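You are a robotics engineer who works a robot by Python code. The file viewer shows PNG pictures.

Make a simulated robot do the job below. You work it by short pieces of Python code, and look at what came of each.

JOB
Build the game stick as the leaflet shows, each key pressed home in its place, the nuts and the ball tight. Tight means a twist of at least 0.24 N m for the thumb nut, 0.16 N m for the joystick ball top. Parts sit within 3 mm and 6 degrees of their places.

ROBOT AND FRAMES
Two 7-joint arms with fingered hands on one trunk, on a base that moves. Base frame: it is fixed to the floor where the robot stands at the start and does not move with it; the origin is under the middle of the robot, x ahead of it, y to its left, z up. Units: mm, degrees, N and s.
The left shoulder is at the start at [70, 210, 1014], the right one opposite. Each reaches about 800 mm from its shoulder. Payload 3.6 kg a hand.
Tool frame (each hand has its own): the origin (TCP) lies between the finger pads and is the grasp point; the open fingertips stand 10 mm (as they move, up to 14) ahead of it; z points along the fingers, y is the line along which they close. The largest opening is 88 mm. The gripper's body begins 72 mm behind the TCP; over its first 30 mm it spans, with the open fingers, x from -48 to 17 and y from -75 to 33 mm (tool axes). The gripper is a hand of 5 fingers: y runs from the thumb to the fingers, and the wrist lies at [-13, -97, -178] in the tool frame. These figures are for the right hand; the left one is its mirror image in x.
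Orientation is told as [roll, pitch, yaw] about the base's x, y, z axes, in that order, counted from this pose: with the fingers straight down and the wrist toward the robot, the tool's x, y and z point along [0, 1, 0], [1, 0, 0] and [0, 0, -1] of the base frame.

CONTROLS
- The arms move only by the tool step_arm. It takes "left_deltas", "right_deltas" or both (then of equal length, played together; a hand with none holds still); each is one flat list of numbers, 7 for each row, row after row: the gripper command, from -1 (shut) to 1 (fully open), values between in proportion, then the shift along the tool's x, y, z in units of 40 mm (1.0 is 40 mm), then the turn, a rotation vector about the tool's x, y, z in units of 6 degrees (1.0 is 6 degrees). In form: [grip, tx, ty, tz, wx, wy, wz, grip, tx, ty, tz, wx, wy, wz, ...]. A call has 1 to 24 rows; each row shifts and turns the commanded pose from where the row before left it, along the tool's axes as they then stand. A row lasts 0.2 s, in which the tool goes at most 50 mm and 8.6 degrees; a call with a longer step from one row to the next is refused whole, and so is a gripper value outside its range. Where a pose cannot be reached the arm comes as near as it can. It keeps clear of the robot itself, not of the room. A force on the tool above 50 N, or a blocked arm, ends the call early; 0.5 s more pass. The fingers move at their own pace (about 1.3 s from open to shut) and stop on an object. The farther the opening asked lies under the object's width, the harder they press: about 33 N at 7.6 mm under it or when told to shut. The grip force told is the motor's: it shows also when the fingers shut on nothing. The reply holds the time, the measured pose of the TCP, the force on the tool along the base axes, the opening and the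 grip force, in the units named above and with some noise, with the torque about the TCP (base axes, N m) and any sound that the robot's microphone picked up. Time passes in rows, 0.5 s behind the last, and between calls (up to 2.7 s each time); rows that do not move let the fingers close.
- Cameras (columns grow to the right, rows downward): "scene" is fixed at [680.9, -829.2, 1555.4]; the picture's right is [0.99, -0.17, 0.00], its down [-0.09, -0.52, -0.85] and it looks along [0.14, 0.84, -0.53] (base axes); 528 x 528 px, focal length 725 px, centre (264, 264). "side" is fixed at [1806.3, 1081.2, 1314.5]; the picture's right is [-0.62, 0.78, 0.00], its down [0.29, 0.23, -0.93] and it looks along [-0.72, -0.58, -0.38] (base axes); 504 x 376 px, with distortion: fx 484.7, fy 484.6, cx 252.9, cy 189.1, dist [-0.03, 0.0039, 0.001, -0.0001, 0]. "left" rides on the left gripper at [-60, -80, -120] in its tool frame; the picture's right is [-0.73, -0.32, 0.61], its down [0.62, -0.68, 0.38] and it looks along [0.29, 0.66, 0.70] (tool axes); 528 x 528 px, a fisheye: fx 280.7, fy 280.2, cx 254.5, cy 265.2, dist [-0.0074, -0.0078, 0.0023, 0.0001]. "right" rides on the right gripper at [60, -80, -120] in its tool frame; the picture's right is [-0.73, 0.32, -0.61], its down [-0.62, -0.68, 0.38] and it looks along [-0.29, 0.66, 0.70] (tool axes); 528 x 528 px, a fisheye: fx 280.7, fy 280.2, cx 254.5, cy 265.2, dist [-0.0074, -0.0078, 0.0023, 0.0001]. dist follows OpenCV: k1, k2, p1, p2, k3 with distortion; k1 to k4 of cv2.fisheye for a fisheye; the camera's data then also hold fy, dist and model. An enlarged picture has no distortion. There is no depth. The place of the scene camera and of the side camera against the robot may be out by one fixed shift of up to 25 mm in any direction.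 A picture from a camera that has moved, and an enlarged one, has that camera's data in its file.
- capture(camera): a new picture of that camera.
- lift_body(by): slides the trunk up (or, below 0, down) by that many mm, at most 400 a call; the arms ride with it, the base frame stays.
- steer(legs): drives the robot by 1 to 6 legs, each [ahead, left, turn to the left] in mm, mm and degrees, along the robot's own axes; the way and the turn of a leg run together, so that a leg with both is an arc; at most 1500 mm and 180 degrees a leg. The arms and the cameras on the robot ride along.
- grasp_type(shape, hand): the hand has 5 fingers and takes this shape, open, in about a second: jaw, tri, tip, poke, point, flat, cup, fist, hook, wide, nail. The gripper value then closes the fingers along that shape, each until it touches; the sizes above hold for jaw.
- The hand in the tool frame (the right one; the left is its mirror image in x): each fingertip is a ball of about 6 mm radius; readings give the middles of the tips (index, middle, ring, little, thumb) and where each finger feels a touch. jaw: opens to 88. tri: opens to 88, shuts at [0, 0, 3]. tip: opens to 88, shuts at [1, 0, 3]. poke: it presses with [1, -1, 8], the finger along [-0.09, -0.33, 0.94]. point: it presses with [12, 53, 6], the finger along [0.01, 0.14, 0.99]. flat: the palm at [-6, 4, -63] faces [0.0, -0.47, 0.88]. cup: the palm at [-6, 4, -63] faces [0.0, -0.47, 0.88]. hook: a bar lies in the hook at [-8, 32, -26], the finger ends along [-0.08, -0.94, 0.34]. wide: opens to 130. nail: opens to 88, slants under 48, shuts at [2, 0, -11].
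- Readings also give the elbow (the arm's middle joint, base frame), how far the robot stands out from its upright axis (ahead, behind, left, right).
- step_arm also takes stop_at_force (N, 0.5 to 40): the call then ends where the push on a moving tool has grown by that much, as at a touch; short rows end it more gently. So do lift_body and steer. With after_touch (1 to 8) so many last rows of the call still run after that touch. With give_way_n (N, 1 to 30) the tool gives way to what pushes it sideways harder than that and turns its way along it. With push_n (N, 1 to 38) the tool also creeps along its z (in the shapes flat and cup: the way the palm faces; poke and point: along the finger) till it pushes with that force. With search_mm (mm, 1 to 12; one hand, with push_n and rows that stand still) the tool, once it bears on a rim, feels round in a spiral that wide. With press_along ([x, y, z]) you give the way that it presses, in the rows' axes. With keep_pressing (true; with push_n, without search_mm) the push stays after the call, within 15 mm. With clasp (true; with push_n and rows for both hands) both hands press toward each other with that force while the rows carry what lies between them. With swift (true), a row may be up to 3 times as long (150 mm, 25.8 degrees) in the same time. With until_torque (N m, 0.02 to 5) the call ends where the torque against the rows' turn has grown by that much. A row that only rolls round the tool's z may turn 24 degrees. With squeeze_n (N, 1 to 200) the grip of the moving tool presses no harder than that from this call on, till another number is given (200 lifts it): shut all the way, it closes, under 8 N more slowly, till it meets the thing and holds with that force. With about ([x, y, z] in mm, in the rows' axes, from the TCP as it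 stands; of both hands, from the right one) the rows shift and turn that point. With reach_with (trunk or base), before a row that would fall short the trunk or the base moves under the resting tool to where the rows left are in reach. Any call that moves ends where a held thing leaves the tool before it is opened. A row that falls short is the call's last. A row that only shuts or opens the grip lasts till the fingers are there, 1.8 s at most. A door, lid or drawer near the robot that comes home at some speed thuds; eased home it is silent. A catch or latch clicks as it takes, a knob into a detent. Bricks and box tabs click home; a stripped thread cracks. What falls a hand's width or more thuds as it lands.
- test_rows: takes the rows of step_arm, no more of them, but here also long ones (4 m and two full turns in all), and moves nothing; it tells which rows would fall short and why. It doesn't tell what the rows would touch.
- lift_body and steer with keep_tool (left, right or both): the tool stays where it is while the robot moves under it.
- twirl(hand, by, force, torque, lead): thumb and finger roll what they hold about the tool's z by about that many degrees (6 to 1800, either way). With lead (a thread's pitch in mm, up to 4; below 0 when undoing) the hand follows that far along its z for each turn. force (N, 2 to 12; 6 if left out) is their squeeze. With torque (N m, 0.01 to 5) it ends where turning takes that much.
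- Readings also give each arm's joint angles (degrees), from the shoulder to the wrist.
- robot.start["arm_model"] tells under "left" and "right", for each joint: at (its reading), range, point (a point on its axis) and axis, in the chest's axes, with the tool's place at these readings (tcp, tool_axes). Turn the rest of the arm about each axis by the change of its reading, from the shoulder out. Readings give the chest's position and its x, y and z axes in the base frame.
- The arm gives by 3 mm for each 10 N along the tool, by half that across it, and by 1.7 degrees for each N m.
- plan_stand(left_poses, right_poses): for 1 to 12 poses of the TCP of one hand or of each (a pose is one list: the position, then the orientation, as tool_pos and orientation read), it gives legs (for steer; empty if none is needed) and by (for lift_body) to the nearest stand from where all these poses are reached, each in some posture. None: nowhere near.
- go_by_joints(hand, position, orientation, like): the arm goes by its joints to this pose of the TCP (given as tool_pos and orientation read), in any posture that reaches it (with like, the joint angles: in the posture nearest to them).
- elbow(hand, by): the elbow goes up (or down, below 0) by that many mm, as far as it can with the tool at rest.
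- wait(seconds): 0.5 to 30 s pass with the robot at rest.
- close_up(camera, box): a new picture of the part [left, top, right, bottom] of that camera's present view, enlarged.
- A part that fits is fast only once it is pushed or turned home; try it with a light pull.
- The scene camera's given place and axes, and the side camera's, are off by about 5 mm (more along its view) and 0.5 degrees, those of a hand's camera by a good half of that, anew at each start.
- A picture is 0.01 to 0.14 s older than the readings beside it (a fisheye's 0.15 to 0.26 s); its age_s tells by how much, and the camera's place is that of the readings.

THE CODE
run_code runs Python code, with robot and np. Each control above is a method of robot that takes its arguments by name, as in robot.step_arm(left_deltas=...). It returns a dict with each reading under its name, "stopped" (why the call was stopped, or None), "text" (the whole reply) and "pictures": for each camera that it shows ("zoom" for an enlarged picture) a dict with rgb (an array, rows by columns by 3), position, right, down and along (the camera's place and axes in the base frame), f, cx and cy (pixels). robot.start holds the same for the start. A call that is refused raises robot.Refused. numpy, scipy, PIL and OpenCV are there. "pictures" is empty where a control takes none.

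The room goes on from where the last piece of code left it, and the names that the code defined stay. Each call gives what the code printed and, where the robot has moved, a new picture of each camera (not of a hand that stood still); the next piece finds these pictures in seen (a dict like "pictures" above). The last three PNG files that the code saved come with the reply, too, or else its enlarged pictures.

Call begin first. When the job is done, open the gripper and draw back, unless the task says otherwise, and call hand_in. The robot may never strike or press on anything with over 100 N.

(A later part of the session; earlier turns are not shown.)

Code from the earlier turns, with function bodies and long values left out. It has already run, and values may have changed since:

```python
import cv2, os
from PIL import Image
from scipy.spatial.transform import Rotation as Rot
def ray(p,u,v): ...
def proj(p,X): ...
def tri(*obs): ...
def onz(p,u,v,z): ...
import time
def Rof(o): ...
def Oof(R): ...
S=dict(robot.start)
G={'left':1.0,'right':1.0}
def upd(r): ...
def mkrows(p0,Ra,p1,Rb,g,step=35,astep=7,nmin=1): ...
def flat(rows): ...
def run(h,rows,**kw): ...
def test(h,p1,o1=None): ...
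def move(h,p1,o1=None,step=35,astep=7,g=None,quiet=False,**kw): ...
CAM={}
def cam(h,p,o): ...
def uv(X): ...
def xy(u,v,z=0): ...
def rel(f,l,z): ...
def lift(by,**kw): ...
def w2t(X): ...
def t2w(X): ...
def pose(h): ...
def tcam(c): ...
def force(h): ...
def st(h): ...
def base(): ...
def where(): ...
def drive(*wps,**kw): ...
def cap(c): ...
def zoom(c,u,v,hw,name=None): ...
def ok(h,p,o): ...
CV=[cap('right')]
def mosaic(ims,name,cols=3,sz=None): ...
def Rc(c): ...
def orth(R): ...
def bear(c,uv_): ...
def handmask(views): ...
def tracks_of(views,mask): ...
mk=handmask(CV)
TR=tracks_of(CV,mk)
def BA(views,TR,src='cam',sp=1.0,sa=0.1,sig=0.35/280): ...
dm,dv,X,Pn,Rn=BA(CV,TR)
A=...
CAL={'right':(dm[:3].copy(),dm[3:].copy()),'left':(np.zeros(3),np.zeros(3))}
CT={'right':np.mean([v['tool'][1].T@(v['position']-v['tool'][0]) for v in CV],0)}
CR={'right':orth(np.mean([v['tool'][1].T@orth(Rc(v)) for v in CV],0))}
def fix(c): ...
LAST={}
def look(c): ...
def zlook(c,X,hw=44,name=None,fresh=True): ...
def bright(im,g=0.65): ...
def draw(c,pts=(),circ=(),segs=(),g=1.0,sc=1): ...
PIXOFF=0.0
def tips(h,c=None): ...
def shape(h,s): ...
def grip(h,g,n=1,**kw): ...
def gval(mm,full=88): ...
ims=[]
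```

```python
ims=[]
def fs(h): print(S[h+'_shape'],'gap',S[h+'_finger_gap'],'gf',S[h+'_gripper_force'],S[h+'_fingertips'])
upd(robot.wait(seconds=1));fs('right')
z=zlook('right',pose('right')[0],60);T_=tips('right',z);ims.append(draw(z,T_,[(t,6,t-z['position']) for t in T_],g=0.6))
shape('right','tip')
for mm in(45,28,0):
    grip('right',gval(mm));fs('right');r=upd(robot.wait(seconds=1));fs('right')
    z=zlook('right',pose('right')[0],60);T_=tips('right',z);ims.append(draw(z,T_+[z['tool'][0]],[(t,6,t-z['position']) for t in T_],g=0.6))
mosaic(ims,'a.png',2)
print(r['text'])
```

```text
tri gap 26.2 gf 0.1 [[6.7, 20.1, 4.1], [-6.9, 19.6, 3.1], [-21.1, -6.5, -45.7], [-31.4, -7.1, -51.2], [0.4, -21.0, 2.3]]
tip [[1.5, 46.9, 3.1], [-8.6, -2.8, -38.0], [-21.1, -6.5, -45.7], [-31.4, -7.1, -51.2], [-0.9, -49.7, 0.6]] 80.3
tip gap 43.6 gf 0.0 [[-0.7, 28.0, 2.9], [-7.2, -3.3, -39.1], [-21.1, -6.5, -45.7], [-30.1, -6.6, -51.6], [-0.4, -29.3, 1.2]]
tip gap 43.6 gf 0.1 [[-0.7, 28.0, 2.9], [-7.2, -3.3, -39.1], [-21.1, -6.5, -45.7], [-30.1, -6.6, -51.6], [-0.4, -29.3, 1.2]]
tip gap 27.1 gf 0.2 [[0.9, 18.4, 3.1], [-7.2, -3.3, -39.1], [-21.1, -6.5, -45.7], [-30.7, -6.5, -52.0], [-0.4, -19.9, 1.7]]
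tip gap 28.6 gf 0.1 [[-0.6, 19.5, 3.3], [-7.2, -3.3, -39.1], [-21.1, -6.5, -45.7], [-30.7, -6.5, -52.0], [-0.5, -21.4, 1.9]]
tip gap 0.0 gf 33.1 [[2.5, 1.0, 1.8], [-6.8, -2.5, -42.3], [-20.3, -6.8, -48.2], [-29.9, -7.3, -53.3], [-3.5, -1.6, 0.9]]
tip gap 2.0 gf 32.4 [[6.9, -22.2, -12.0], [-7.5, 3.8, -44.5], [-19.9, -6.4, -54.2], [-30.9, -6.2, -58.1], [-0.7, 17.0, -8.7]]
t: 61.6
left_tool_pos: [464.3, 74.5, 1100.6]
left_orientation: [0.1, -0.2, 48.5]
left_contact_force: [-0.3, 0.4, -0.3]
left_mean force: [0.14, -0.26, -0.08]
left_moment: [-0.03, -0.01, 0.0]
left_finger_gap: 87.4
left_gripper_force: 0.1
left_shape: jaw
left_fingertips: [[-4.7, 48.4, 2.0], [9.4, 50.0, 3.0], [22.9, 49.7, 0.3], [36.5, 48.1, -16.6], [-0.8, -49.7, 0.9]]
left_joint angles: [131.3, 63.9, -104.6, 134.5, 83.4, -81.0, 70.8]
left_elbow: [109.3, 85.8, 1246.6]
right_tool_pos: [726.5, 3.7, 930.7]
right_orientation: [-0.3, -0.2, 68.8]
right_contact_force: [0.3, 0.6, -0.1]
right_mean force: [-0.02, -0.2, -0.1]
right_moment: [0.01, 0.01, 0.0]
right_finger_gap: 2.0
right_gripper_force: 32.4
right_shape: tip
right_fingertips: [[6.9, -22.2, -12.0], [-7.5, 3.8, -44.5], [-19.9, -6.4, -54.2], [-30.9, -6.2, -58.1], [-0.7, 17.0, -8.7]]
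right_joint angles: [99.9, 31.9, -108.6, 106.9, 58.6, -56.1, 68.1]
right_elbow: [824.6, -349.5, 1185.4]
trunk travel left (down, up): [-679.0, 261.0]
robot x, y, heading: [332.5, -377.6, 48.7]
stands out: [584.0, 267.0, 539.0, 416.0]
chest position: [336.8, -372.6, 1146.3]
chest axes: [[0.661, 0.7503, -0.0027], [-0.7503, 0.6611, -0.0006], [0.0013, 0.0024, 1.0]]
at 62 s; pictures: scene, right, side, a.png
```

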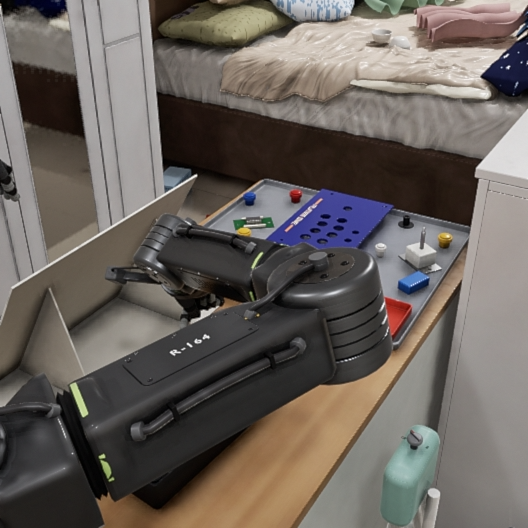

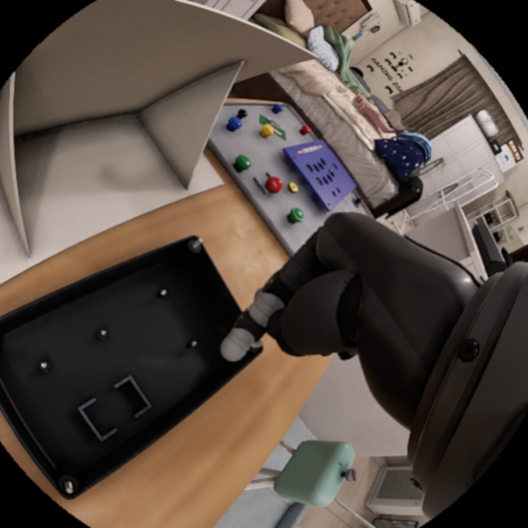

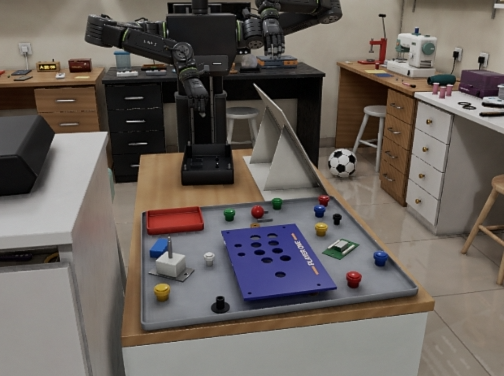

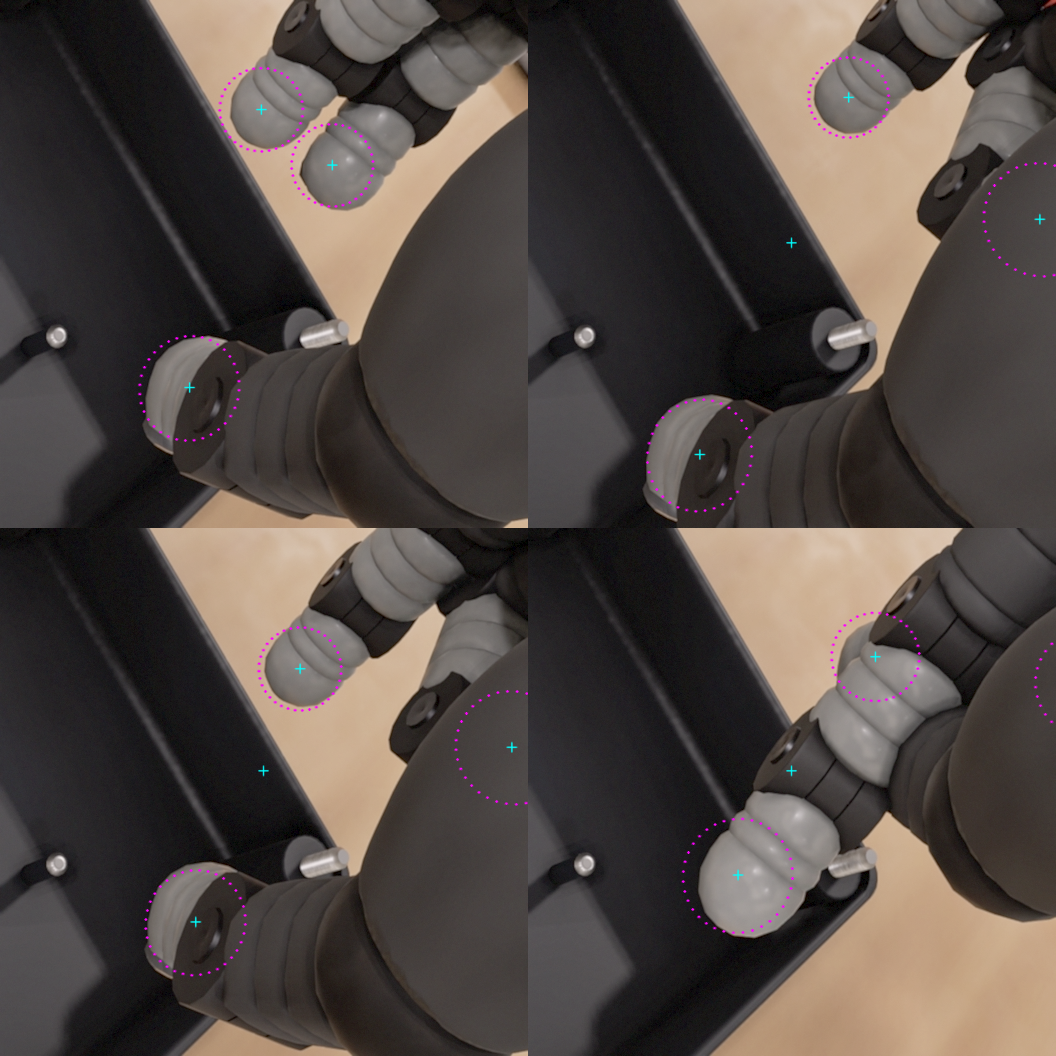

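```python
grip('right',1.0);upd(robot.wait(seconds=0.5));fs('right')
CVf=[]
for i,v in enumerate(CV):
    c=dict(v);c['position']=Pn[i];c['right'],c['down'],c['along']=Rn[i].T;c['fixed']=True;CVf.append(c)
# rough picks in view 0 and view 10
pick={'sFL':((141,196),(184,193)),'sFR':((204,260),(228,301)),'pSL':((126,239),(142,228)),'pSR':((158,271),(160,286)),'pB2':((88,283),(75,239)),'pB1':((52,321),(3,246))}
FE={}
for k,(a,b) in pick.items():
    FE[k],e=tri((CVf[0],*a),(CVf[10],*b));print(k,FE[k],e)
FE['sNL']=onz(CVf[0],4,319,FE['sFL'][2]);FE['sNR']=onz(CVf[0],95,404,FE['sFL'][2]);print(FE)
move('right',[200,-400,900],[0,0,15])
look('right')
ZA={k:zlook('right',X-[0,0,8],44,fresh=False) for k,X in [('S',(FE['pSL']+FE['pSR'])/2),('B',(FE['pB1']+FE['pB2'])/2),('C',np.array([160,-385,775]))]}
mosaic([draw(z,FE.values(),g=0.55) for z in ZA.values()],'a.png',3)
```

```text
tip gap 83.9 gf 0.0 [[-0.2, 46.6, 3.5], [-8.5, -2.6, -38.7], [-19.1, -5.5, -45.7], [-31.1, -6.6, -51.7], [0.2, -49.4, 0.6]]
sFL [ 343.37 -306.15  792.39] [0.82 0.82]
sFR [ 309.21 -439.05  816.7 ] [1.46 1.46]
pSL [ 291.35 -331.06  757.63] [0.18 0.18]
pSR [ 282.38 -398.83  760.74] [0.24 0.24]
pB2 [ 198.82 -332.85  765.35] [1.22 1.22]
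pB1 [ 130.41 -324.82  759.3 ] [1.63 1.63]
{'sFL': array([ 343.37, -306.15,  792.39]), 'sFR': array([ 309.21, -439.05,  816.7 ]), 'pSL': array([ 291.35, -331.06,  757.63]), 'pSR': array([ 282.38, -398.83,  760.74]), 'pB2': array([ 198.82, -332.85,  765.35]), 'pB1': array([ 130.41, -324.82,  759.3 ]), 'sNL': array([  86.71, -282.82,  792.39]), 'sNR': array([  76.01, -418.99,  792.39])}
right pos [ 199.7 -398.7  900.5] ori [ 0.2 -0.1 15.2] F [ 0.3 -0.3  0.1] M [-0.   -0.01  0.01] gap 83.9 gf 0.1 stop None
at 68 s; pictures: scene, right, side, a.png
```

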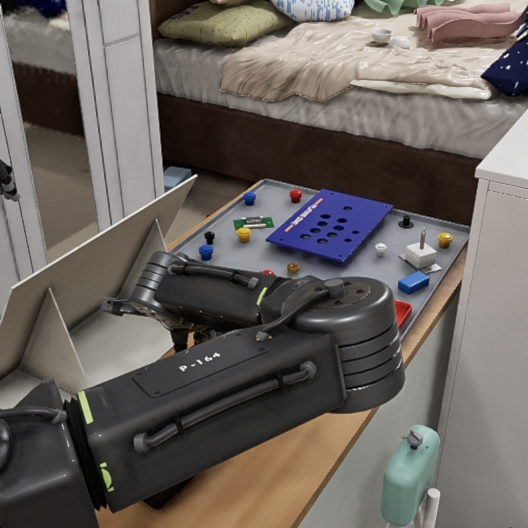

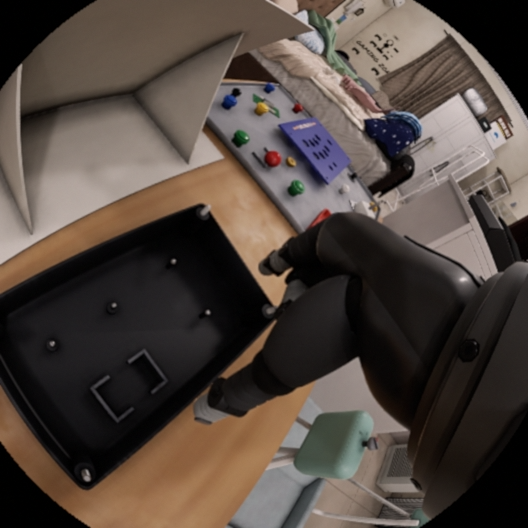

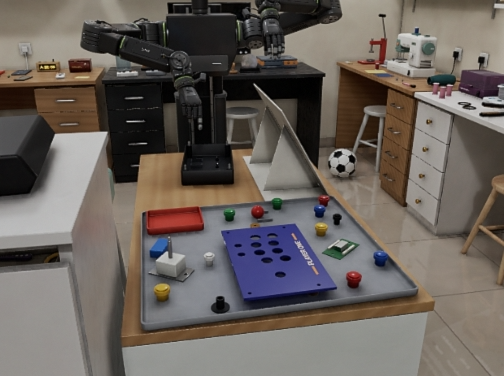

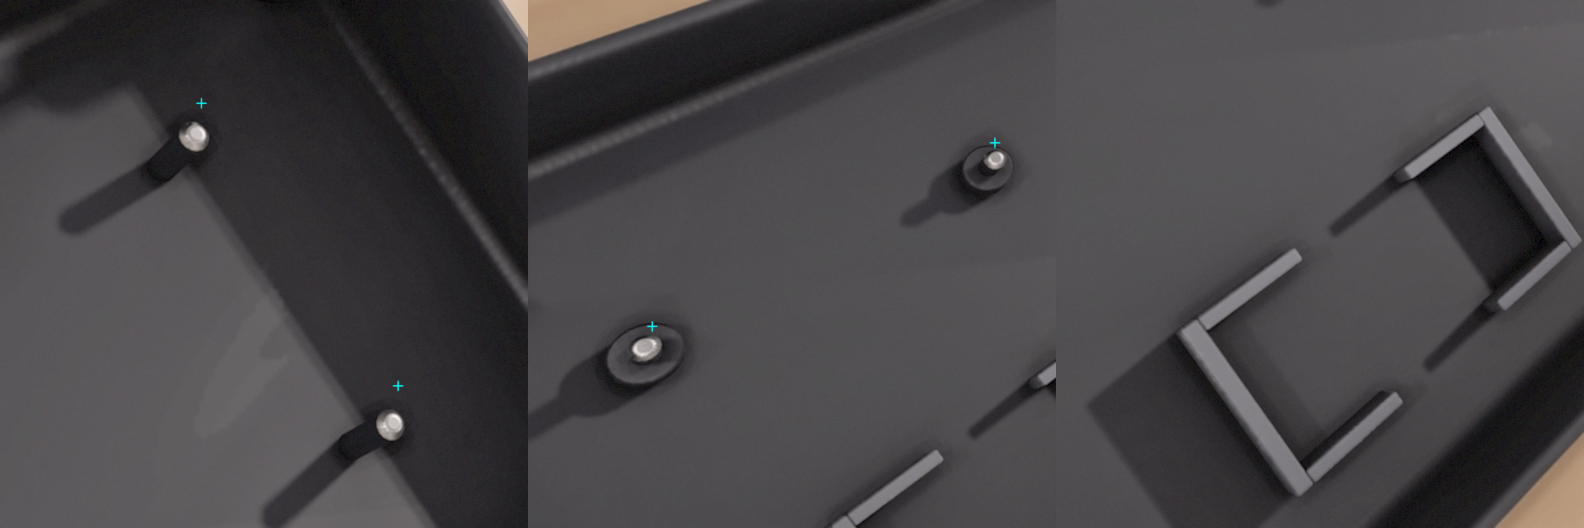

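```python
def blob(z,X,rad=45,th=150):
    g=z['rgb'].astype(float);m=(g.min(2)>th*0.6)&((g.max(2)-g.min(2))<45)
    u,v=proj(z,X);n,lab,stt,cen=cv2.connectedComponentsWithStats(m.astype(np.uint8))
    best=None
    for i in range(1,n):
        d=np.hypot(cen[i][0]-u,cen[i][1]-v)
        if stt[i,4]>40 and d<rad and (best is None or d<best[0]): best=(d,cen[i])
    return None if best is None else best[1]
FE['pSL']=onz(ZA['S'],196,134,777);FE['pSR']=onz(ZA['S'],392,424,777);FE['pB2']=onz(ZA['B'],995-528,159,777);FE['pB1']=onz(ZA['B'],646-528,348,777)
l0=fix(LAST['right'])
FE['sFL']=onz(l0,207,208,811);FE['sFR']=onz(l0,272,310,811);FE['sNR']=onz(l0,86,474,811);FE['sNL']=FE['sFL']+FE['sNR']-FE['sFR']
FE['C']=onz(l0,128,385,770)
print(FE)
ZS=[]
for p,o in [([130,-440,900],[0,0,5]),([290,-470,900],[0,10,50]),([215,-350,900],[0,15,10])]:
    if not ok('right',p,o): print('no',p,o,test('right',p,o));continue
    move('right',p,o);upd(robot.wait(seconds=0.5));look('right')
    ZS.append({k:zlook('right',X,44,fresh=False) for k,X in FE.items()})
for k in ('pSL','pSR','pB1','pB2'):
    obs=[(z[k],*b) for z in ZS if (b:=blob(z[k],FE[k])) is not None]
    if len(obs)>1: FE[k],e=tri(*obs);print(k,FE[k],e)
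def crop(z,X,hw=100,**kw):
    u,v=proj(z,X);u=int(np.clip(u,hw,528-hw));v=int(np.clip(v,hw,528-hw));return draw(z,**kw)[v-hw:v+hw,u-hw:u+hw]
mosaic([crop(z[k],FE[k],pts=[FE[k]],g=0.6) for z in ZS for k in list(FE)[:8]],'a.png',8)
```

```text
{'sFL': array([ 325.03, -314.76,  811.  ]), 'sFR': array([ 306.12, -441.26,  811.  ]), 'pSL': array([ 273.09, -337.55,  777.  ]), 'pSR': array([ 265.59, -400.92,  777.  ]), 'pB2': array([ 192.57, -337.45,  777.  ]), 'pB1': array([ 126.58, -330.17,  777.  ]), 'sNL': array([  94.37, -288.33,  811.  ]), 'sNR': array([  75.47, -414.82,  811.  ]), 'C': array([ 156.02, -397.49,  770.  ])}
right pos [ 130.5 -440.   897.9] ori [0.1 0.4 5. ] F [ 0.2  0.8 -0.6] M [-0.01 -0.02 -0.04] gap 83.9 gf 0.1 stop None
right pos [ 290.  -469.8  901. ] ori [ 0.  10.1 49.6] F [ 0.3 -0.4  0.1] M [ 0.01 -0.01 -0.02] gap 83.9 gf 0.1 stop None
right pos [ 217.7 -351.1  901.4] ori [-0.1 14.7 10. ] F [ 0.2 -0.6  0.6] M [ 0.02  0.01 -0.01] gap 83.9 gf 0.2 stop None
pB1 [ 130.19 -324.7   760.38] [0.05 0.05]
at 75 s; pictures: scene, right, side, a.png
```

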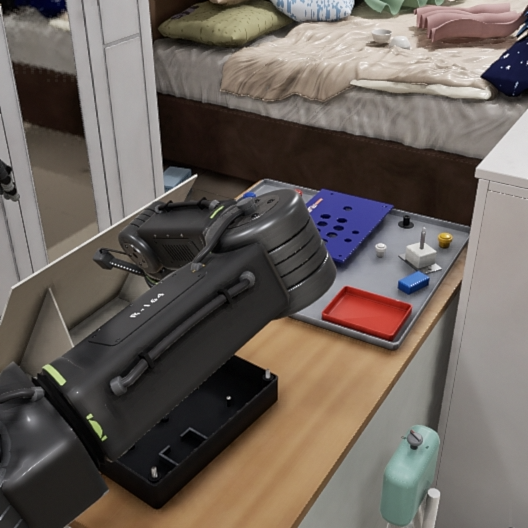

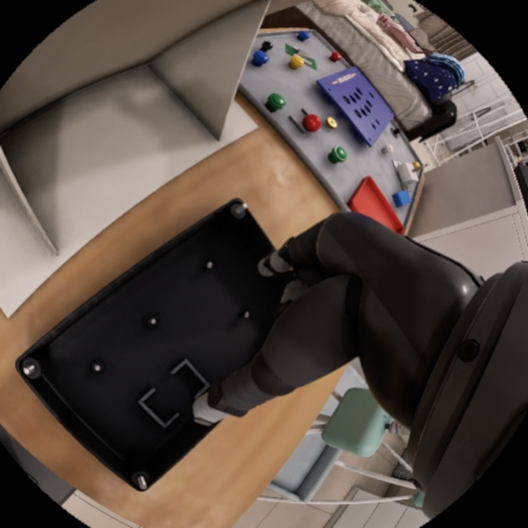

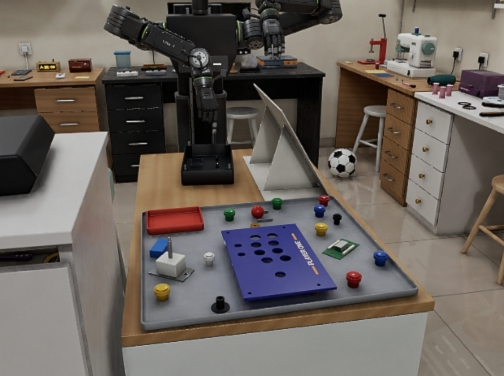

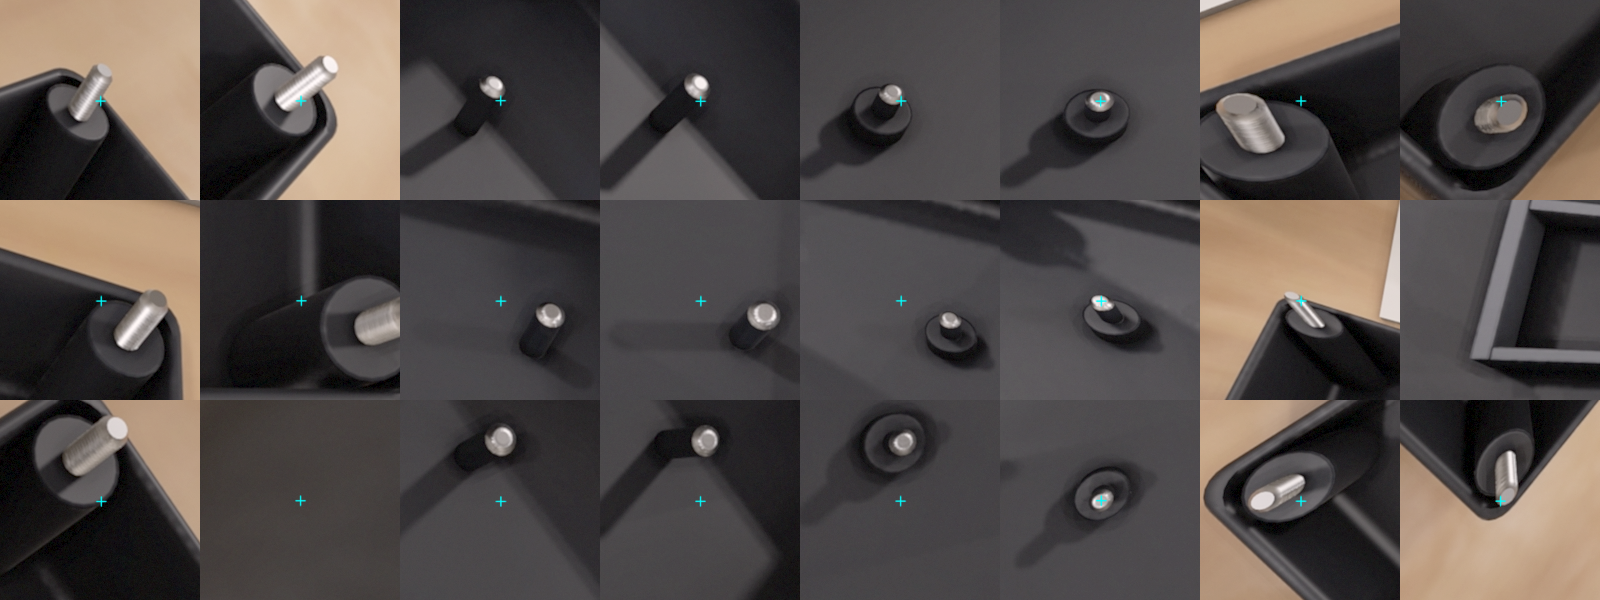

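```python
keys=list(FE)[:8]
def cr2z(z,X,mu,mv,hw=100):
    u,v=proj(z,X);u=int(np.clip(u,hw,528-hw));v=int(np.clip(v,hw,528-hw));return (z,u-hw+mu%(2*hw),v-hw+mv%(2*hw))
PK={'sFL':[(103,70),(156,297),(117,428)],'sFR':[(330,64),None,None],'pSL':[(494,85),(551,314),(504,438)],'pSR':[(698,82),(765,313),(707,439)],'pB2':[(892,92),(949,319),(904,441)],'pB1':[(1100,99),(1099,301),(1102,501)],'sNL':[(1240,104),(1290,296),(1262,500)],'sNR':[(1509,109),None,None]}
OBS={k:[cr2z(ZS[i][k],FE[k],*p) for i,p in enumerate(v) if p] for k,v in PK.items()}
F2={}
for k,o in OBS.items():
    if len(o)>1: F2[k],e=tri(*o);print(k,F2[k],e)
zs=(F2['sFL'][2]+F2['sNL'][2])/2
for k in('sFR','sNR'): F2[k]=onz(*OBS[k][0],zs);print(k,F2[k])
for a,b in[('sNL','sFL'),('sNR','sFR'),('sNR','sNL'),('sFR','sFL'),('pB1','pB2'),('pSR','pSL')]:
    d=F2[b]-F2[a];print(a,b,np.linalg.norm(d),np.degrees(np.arctan2(d[1],d[0])))
mosaic([bright(z['C']['rgb'],.55) for z in ZS],'a.png',3)
```

```text
sFL [ 340.53 -307.41  806.52] [0.36 0.49 0.31]
pSL [ 287.22 -331.58  763.59] [0.4  0.55 0.27]
pSR [ 280.33 -399.07  763.76] [0.56 0.57 0.04]
pB2 [ 202.23 -331.93  760.38] [0.47 0.51 0.18]
pB1 [ 130.17 -324.92  761.  ] [0.37 0.34 0.14]
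sNL [  88.7  -282.24  805.8 ] [0.56 0.72 0.23]
sFR [ 327.78 -443.27  806.16]
sNR [  75.73 -417.45  806.16]
sNL sFL 253.08487042569018 -5.706544942959639
sNR sFR 253.37217068728506 -5.8504403424383735
sNR sNL 135.82510555192684 84.5199205865962
sFR sFL 136.4628629348739 84.639586298415
pB1 pB2 72.40428091606861 -5.555558211698752
pSR pSL 67.84424600464628 84.17458490365014
at 75 s; pictures: a.png
```

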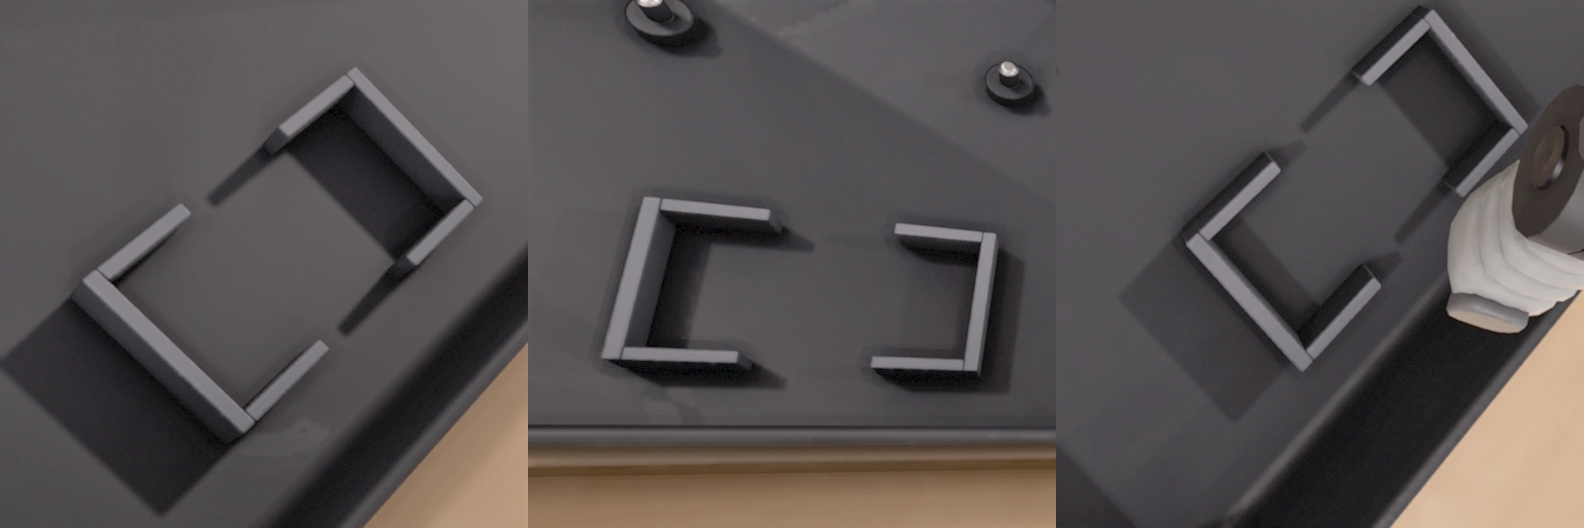

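```python
CC=np.mean([F2[k] for k in('sFL','sFR','sNL','sNR')],0);CC[2]=0;CY=-5.65
def Rz(a): return Rot.from_euler('z',a,degrees=True).as_matrix()
def c2t(X): return CC+Rz(CY)@np.array(X,float)
def t2c(X): return Rz(CY).T@(np.array(X,float)-CC)
for k,v in F2.items(): print(k,t2c(v))
for n,pk in dict(NL=[(108,282),(133,210),(154,240)],NR=[(246,408),(97,348),(249,347)],FL=[(352,85),(453,241),(373,28)],FR=[(465,201),(436,359),(454,128)],gapN=[(190,213),(241,219),(224,169)],gapF=[(288,137),(367,234),(311,85)]).items():
    X,e=tri(*[(ZS[i]['C'],*p) for i,p in enumerate(pk)]);print(n,t2c(X),e)
def zat(z,u,v,X):
    o,d=ray(z,u,v);t=((np.array(X[:2])-o[:2])@d[:2])/(d[:2]@d[:2]);return o+t*d
print('post top',zat(*cr2z(ZS[0]['sFL'],FE['sFL'],78,113),F2['sFL']),zat(*cr2z(ZS[0]['sFR'],FE['sFR'],285,99),F2['sFR']),zat(*cr2z(ZS[1]['sFL'],FE['sFL'],126,338),F2['sFL']))
print('pin base',zat(*cr2z(ZS[0]['pSL'],FE['pSL'],467,127),F2['pSL']),zat(*cr2z(ZS[0]['pSR'],FE['pSR'],660,121),F2['pSR']))
print('board seat',zat(*cr2z(ZS[0]['pB2'],FE['pB2'],882,112),F2['pB2']),zat(*cr2z(ZS[1]['pB1'],FE['pB1'],1111,318),F2['pB1']))
mosaic([draw(ZS[0]['sFR'],circ=[(F2['sFR']-[0,0,1],3),([*F2['sFR'][:2],791],8)],g=.6),draw(ZS[1]['pSR'],circ=[(F2['pSR']-[0,0,1.5],2.5),([*F2['pSR'][:2],746],2.5)],g=.6),draw(ZS[1]['pB2'],circ=[(F2['pB2']-[0,0,1],2),([*F2['pB2'][:2],750],5.5)],g=.6)],'a.png',3)
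```

```text
sFL [126.27  67.95 806.52]
pSL [ 75.59  38.64 763.59]
pSR [ 75.38 -29.2  763.76]
pB2 [ -8.94  29.93 760.38]
pB1 [-81.35  29.81 761.  ]
sNL [-126.81   68.2   805.8 ]
sFR [126.96 -68.51 806.16]
sNR [-126.41  -67.63  806.16]
NL [-70.75 -23.78 757.27] [0.38 0.07 0.36]
NR [-70.61 -56.95 757.25] [0.47 0.56 0.17]
FL [ -9.88 -23.53 757.6 ] [0.4  0.2  0.27]
FR [ -9.87 -57.1  757.31] [0.1  0.13 0.21]
gapN [-52.33 -23.26 757.49] [0.29 0.17 0.13]
gapF [-28.07 -23.56 757.  ] [0.39 0.38 0.15]
post top [ 340.56 -307.5   790.95] [ 327.77 -443.34  790.42] [ 340.85 -307.66  789.98]
pin base [ 287.19 -331.47  746.37] [ 280.33 -398.99  746.21]
board seat [ 202.14 -331.68  751.64] [ 129.86 -325.09  751.19]
at 75 s; pictures: a.png
```

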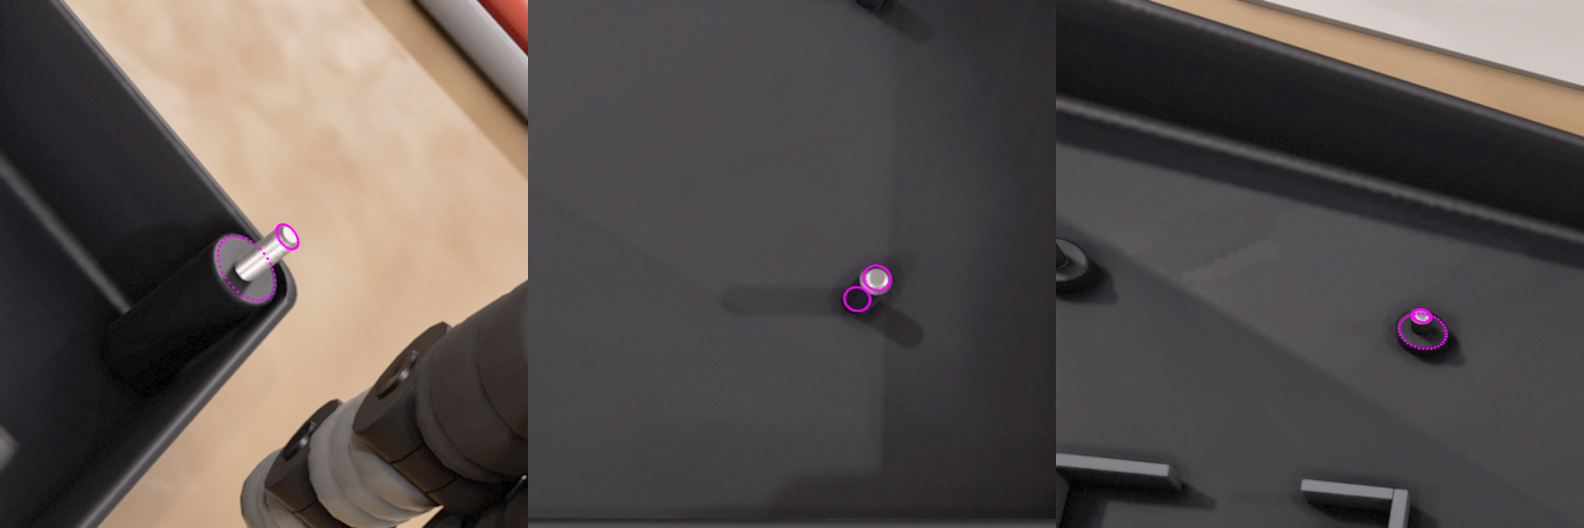

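```python
def rel(f,l,z):
    b,a=base();return b+Rz(a)@np.array([f,l,z],float)
def tuck(h,z=1090,**kw):
    b,a=base();p,R=pose(h)
    if p[2]<z-60: move(h,[p[0],p[1],min(z,p[2]+120)],quiet=True,**kw)
    move(h,rel(440,200 if h=='left' else -200,z),[0,0,a],**kw)
def to_left(x=750,y=330):
    b,a=base();drive(('m',-460,b[1]),('t',-90),('m',-460,400),('m',x,400));drive(('t',-90),('m',x,y))
def to_case(y=-340,x=-320):
    b,a=base();drive(('m',b[0],400),('m',-460,400),('m',-460,y),('t',0));drive(('t',0),('m',x,y))
tuck('right');t0=time.time()
to_left(750,380);print(time.time()-t0)
```

```text
right pos [ 118.8 -537.1 1087.9] ori [-0.  -0.4  0. ] F [-0.5  0.3 -0.6] M [-0.01  0.03 -0.03] gap 83.9 gf 0.1 stop None
base [786. 409.] heading -88.9 chest z 1143.1 stop None
base [745. 381.] heading -89.8 chest z 1143.3 stop None
27.501500606536865
at 96 s; pictures: scene, right, left, side
```

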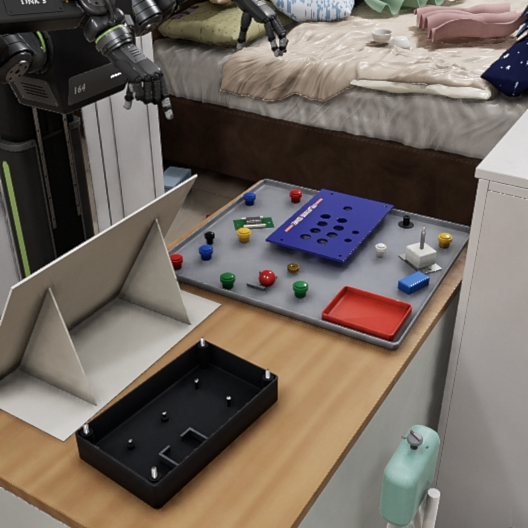

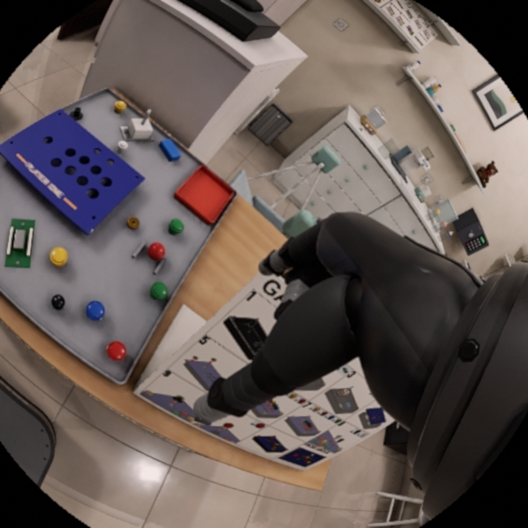

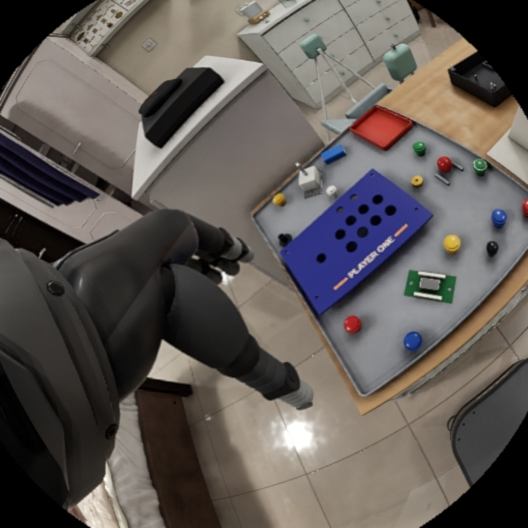

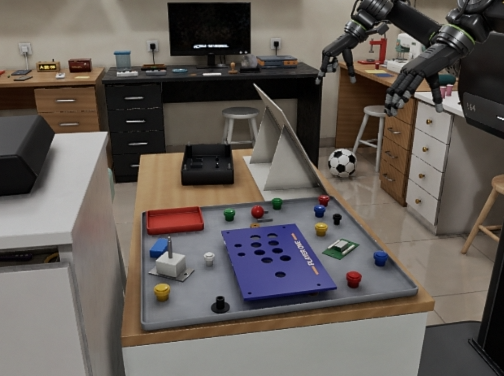

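```python
l=look('left');print('edge',[onz(l,u,v,742).round() for u,v in[(362,414),(450,360),(527,285)]],'shelf',[onz(l,405,395,z).round() for z in(200,400,600)])
shape('left','tip')
poses=[([950,-130,960],[0,0,-90]),([900,-200,900],[0,0,-110]),([850,-250,890],[0,0,-140]),([780,-200,900],[0,0,-170]),([830,-130,880],[0,0,-130]),([950,-280,900],[0,0,-100]),([1000,-200,900],[0,0,-65]),([850,-280,920],[0,-20,-120]),([880,-150,900],[0,12,-110]),([930,-220,890],[-15,0,-90]),([860,-200,900],[15,-5,-120])]
CVL=[cap('left')]
for p,o in poses:
    t=test('left',p,o)
    if not t.startswith('every row'): print(p,o,t);continue
    move('left',p,o,quiet=True);upd(robot.wait(seconds=0.5))
    CVL.append(cap('left'))
mkl=handmask(CVL);TRL=tracks_of(CVL,mkl)
print(len(TRL),np.histogram([np.linalg.norm(t[0]-[880,-200,900]) for t in TRL],[0,200,400,700,1200,6000])[0],np.bincount([i for t in TRL for i,_ in t[1]]))
dmL,dvL,XL,PnL,RnL=BA(CVL,TRL,sp=0.7,sa=0.07)
print(dvL.std(0))
CT['left']=np.mean([v['tool'][1].T@(v['position']-v['tool'][0]) for v in CVL],0);CR['left']=orth(np.mean([v['tool'][1].T@orth(Rc(v)) for v in CVL],0));CAL['left']=(dmL[:3].copy(),dmL[3:].copy())
print(CT,CT['left']+CR['left']@dmL[:3])
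mosaic(CVL,'cv.png',4,330)
```

```text
edge [array([1029.,   -0.,  742.]), array([859.,   7., 742.]), array([675.,   5., 742.])] shelf [array([1021.,  -18.,  200.]), array([995.,  -7., 400.]), array([969.,   3., 600.])]
tip [[-0.3, 48.6, 1.7], [7.9, -2.6, -35.8], [21.0, -5.6, -41.3], [31.3, -6.7, -46.2], [-0.8, -49.7, 0.9]] 87.9
583 [153  95  56  18 261] [141 163 288 275 183 209 169 114 308 174 210 252]
rms 0.8385640238301505 mount [-1.44  1.29 -3.61 -0.07  0.23  0.04] +- [0.82 0.6  0.92 0.07 0.06 0.08] view sd [0.44 0.48 0.54 0.04 0.04 0.03]
[0.51 0.62 0.68 0.06 0.04 0.07]
{'right': array([  58.55,  -79.65, -120.39]), 'left': array([ -59.57,  -80.11, -120.05])} [ -58.77  -82.89 -122.94]
at 122 s; pictures: scene, left, side, cv.png
```

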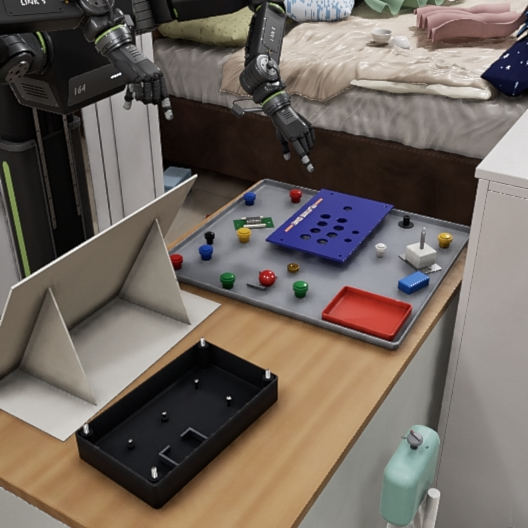

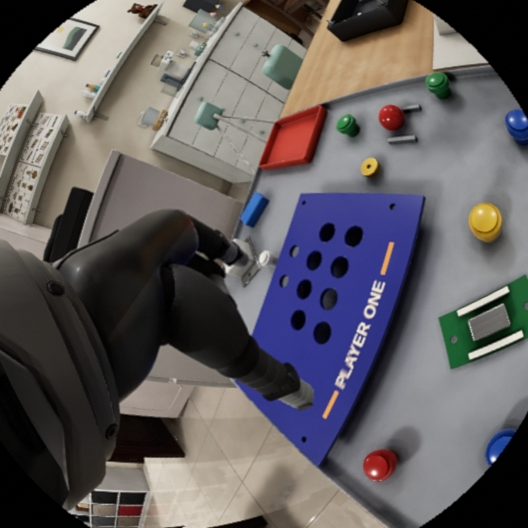

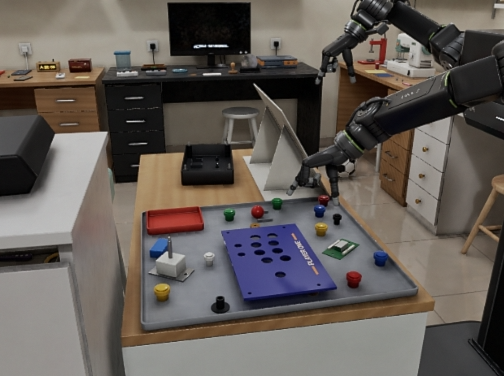

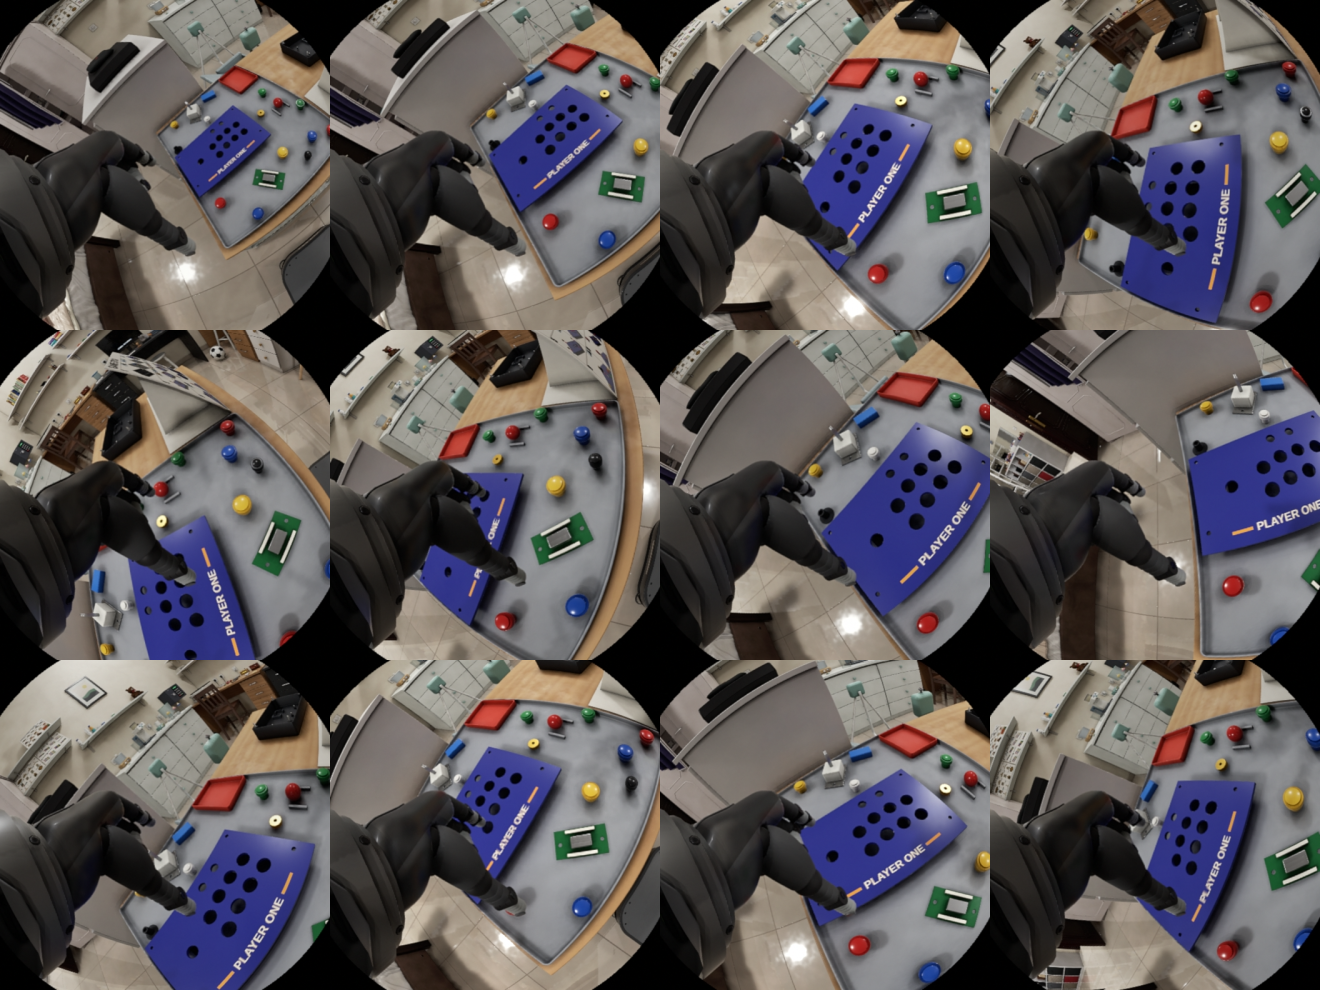

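```python
def projN(c,X):
    d=(X-c['position'])@Rc(c);f=c['f'];fy=c.get('fy',f)
    if c.get('model')=='fisheye':
        r=np.hypot(d[:,0],d[:,1]);th=np.arctan2(r,d[:,2]);k=c['dist'];td=th*(1+k[0]*th**2+k[1]*th**4+k[2]*th**6+k[3]*th**8)
        x,y=d[:,0]/np.maximum(r,1e-9)*td,d[:,1]/np.maximum(r,1e-9)*td
    else: x,y=d[:,0]/d[:,2],d[:,1]/d[:,2]
    return np.c_[c['cx']+f*x,c['cy']+fy*y]
def ortho(c,cen,half,z,px=528,grid=None,g=1.0,rot=0):
    # picture right = +x, picture up = +y (turned by rot)
    s=2*half/px;a=(np.arange(px)-px/2+0.5)*s;xx,yy=np.meshgrid(a,-a)
    X=np.c_[xx.ravel(),yy.ravel(),np.zeros(px*px)]@Rz(rot).T+np.array([cen[0],cen[1],z])
    q=projN(c,X).astype(np.float32);im=cv2.remap(bright(c['rgb'],g),q[:,0].reshape(px,px),q[:,1].reshape(px,px),cv2.INTER_CUBIC)
    if grid:
        ov=im.copy();c0=(cen[0],cen[1]) if rot==0 else (0,0)
        for v in np.arange(np.ceil((c0[0]-half)/grid)*grid,c0[0]+half,grid):
            u=int(round((v-c0[0])/s+px/2-0.5));cv2.line(ov,(u,0),(u,px),(0,255,255),1);cv2.putText(im,'%d'%v,(u+2,12),0,0.38,(0,255,255),1,cv2.LINE_AA)
        for v in np.arange(np.ceil((c0[1]-half)/grid)*grid,c0[1]+half,grid):
            u=int(round(-(v-c0[1])/s+px/2-0.5));cv2.line(ov,(0,u),(px,u),(0,255,255),1);cv2.putText(im,'%d'%v,(2,u-2),0,0.38,(0,255,255),1,cv2.LINE_AA)
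        im=cv2.addWeighted(im,0.75,ov,0.25,0)
    return im
CVLf=[]
for i,v in enumerate(CVL):
    c=dict(v);c['position']=PnL[i];c['right'],c['down'],c['along']=RnL[i].T;c['fixed']=True;CVLf.append(c)
Image.fromarray(ortho(CVLf[0],(770,-290),310,760,930,50)).save('b.png')
l=look('left');Bc=onz(l,490,322,748);print(Bc)
zb1=zlook('left',Bc,50)
zs_=zoom('side',330,170,50)
move('left',[900,-200,880],[0,0,-110]);zb2=zlook('left',Bc,56)
mosaic([zb1,zb2,cv2.resize(zs_['rgb'],(528,528))],'a.png',3)
```

```text
[ 811.98 -110.15  748.  ]
left pos [ 899.4 -199.6  879.3] ori [  -0.2    0.  -110.2] F [-0.4  0.2 -0.5] M [ 0.03  0.03 -0.02] gap 87.9 gf 0.0 stop None
at 123 s; pictures: scene, left, side, b.png, a.png
```

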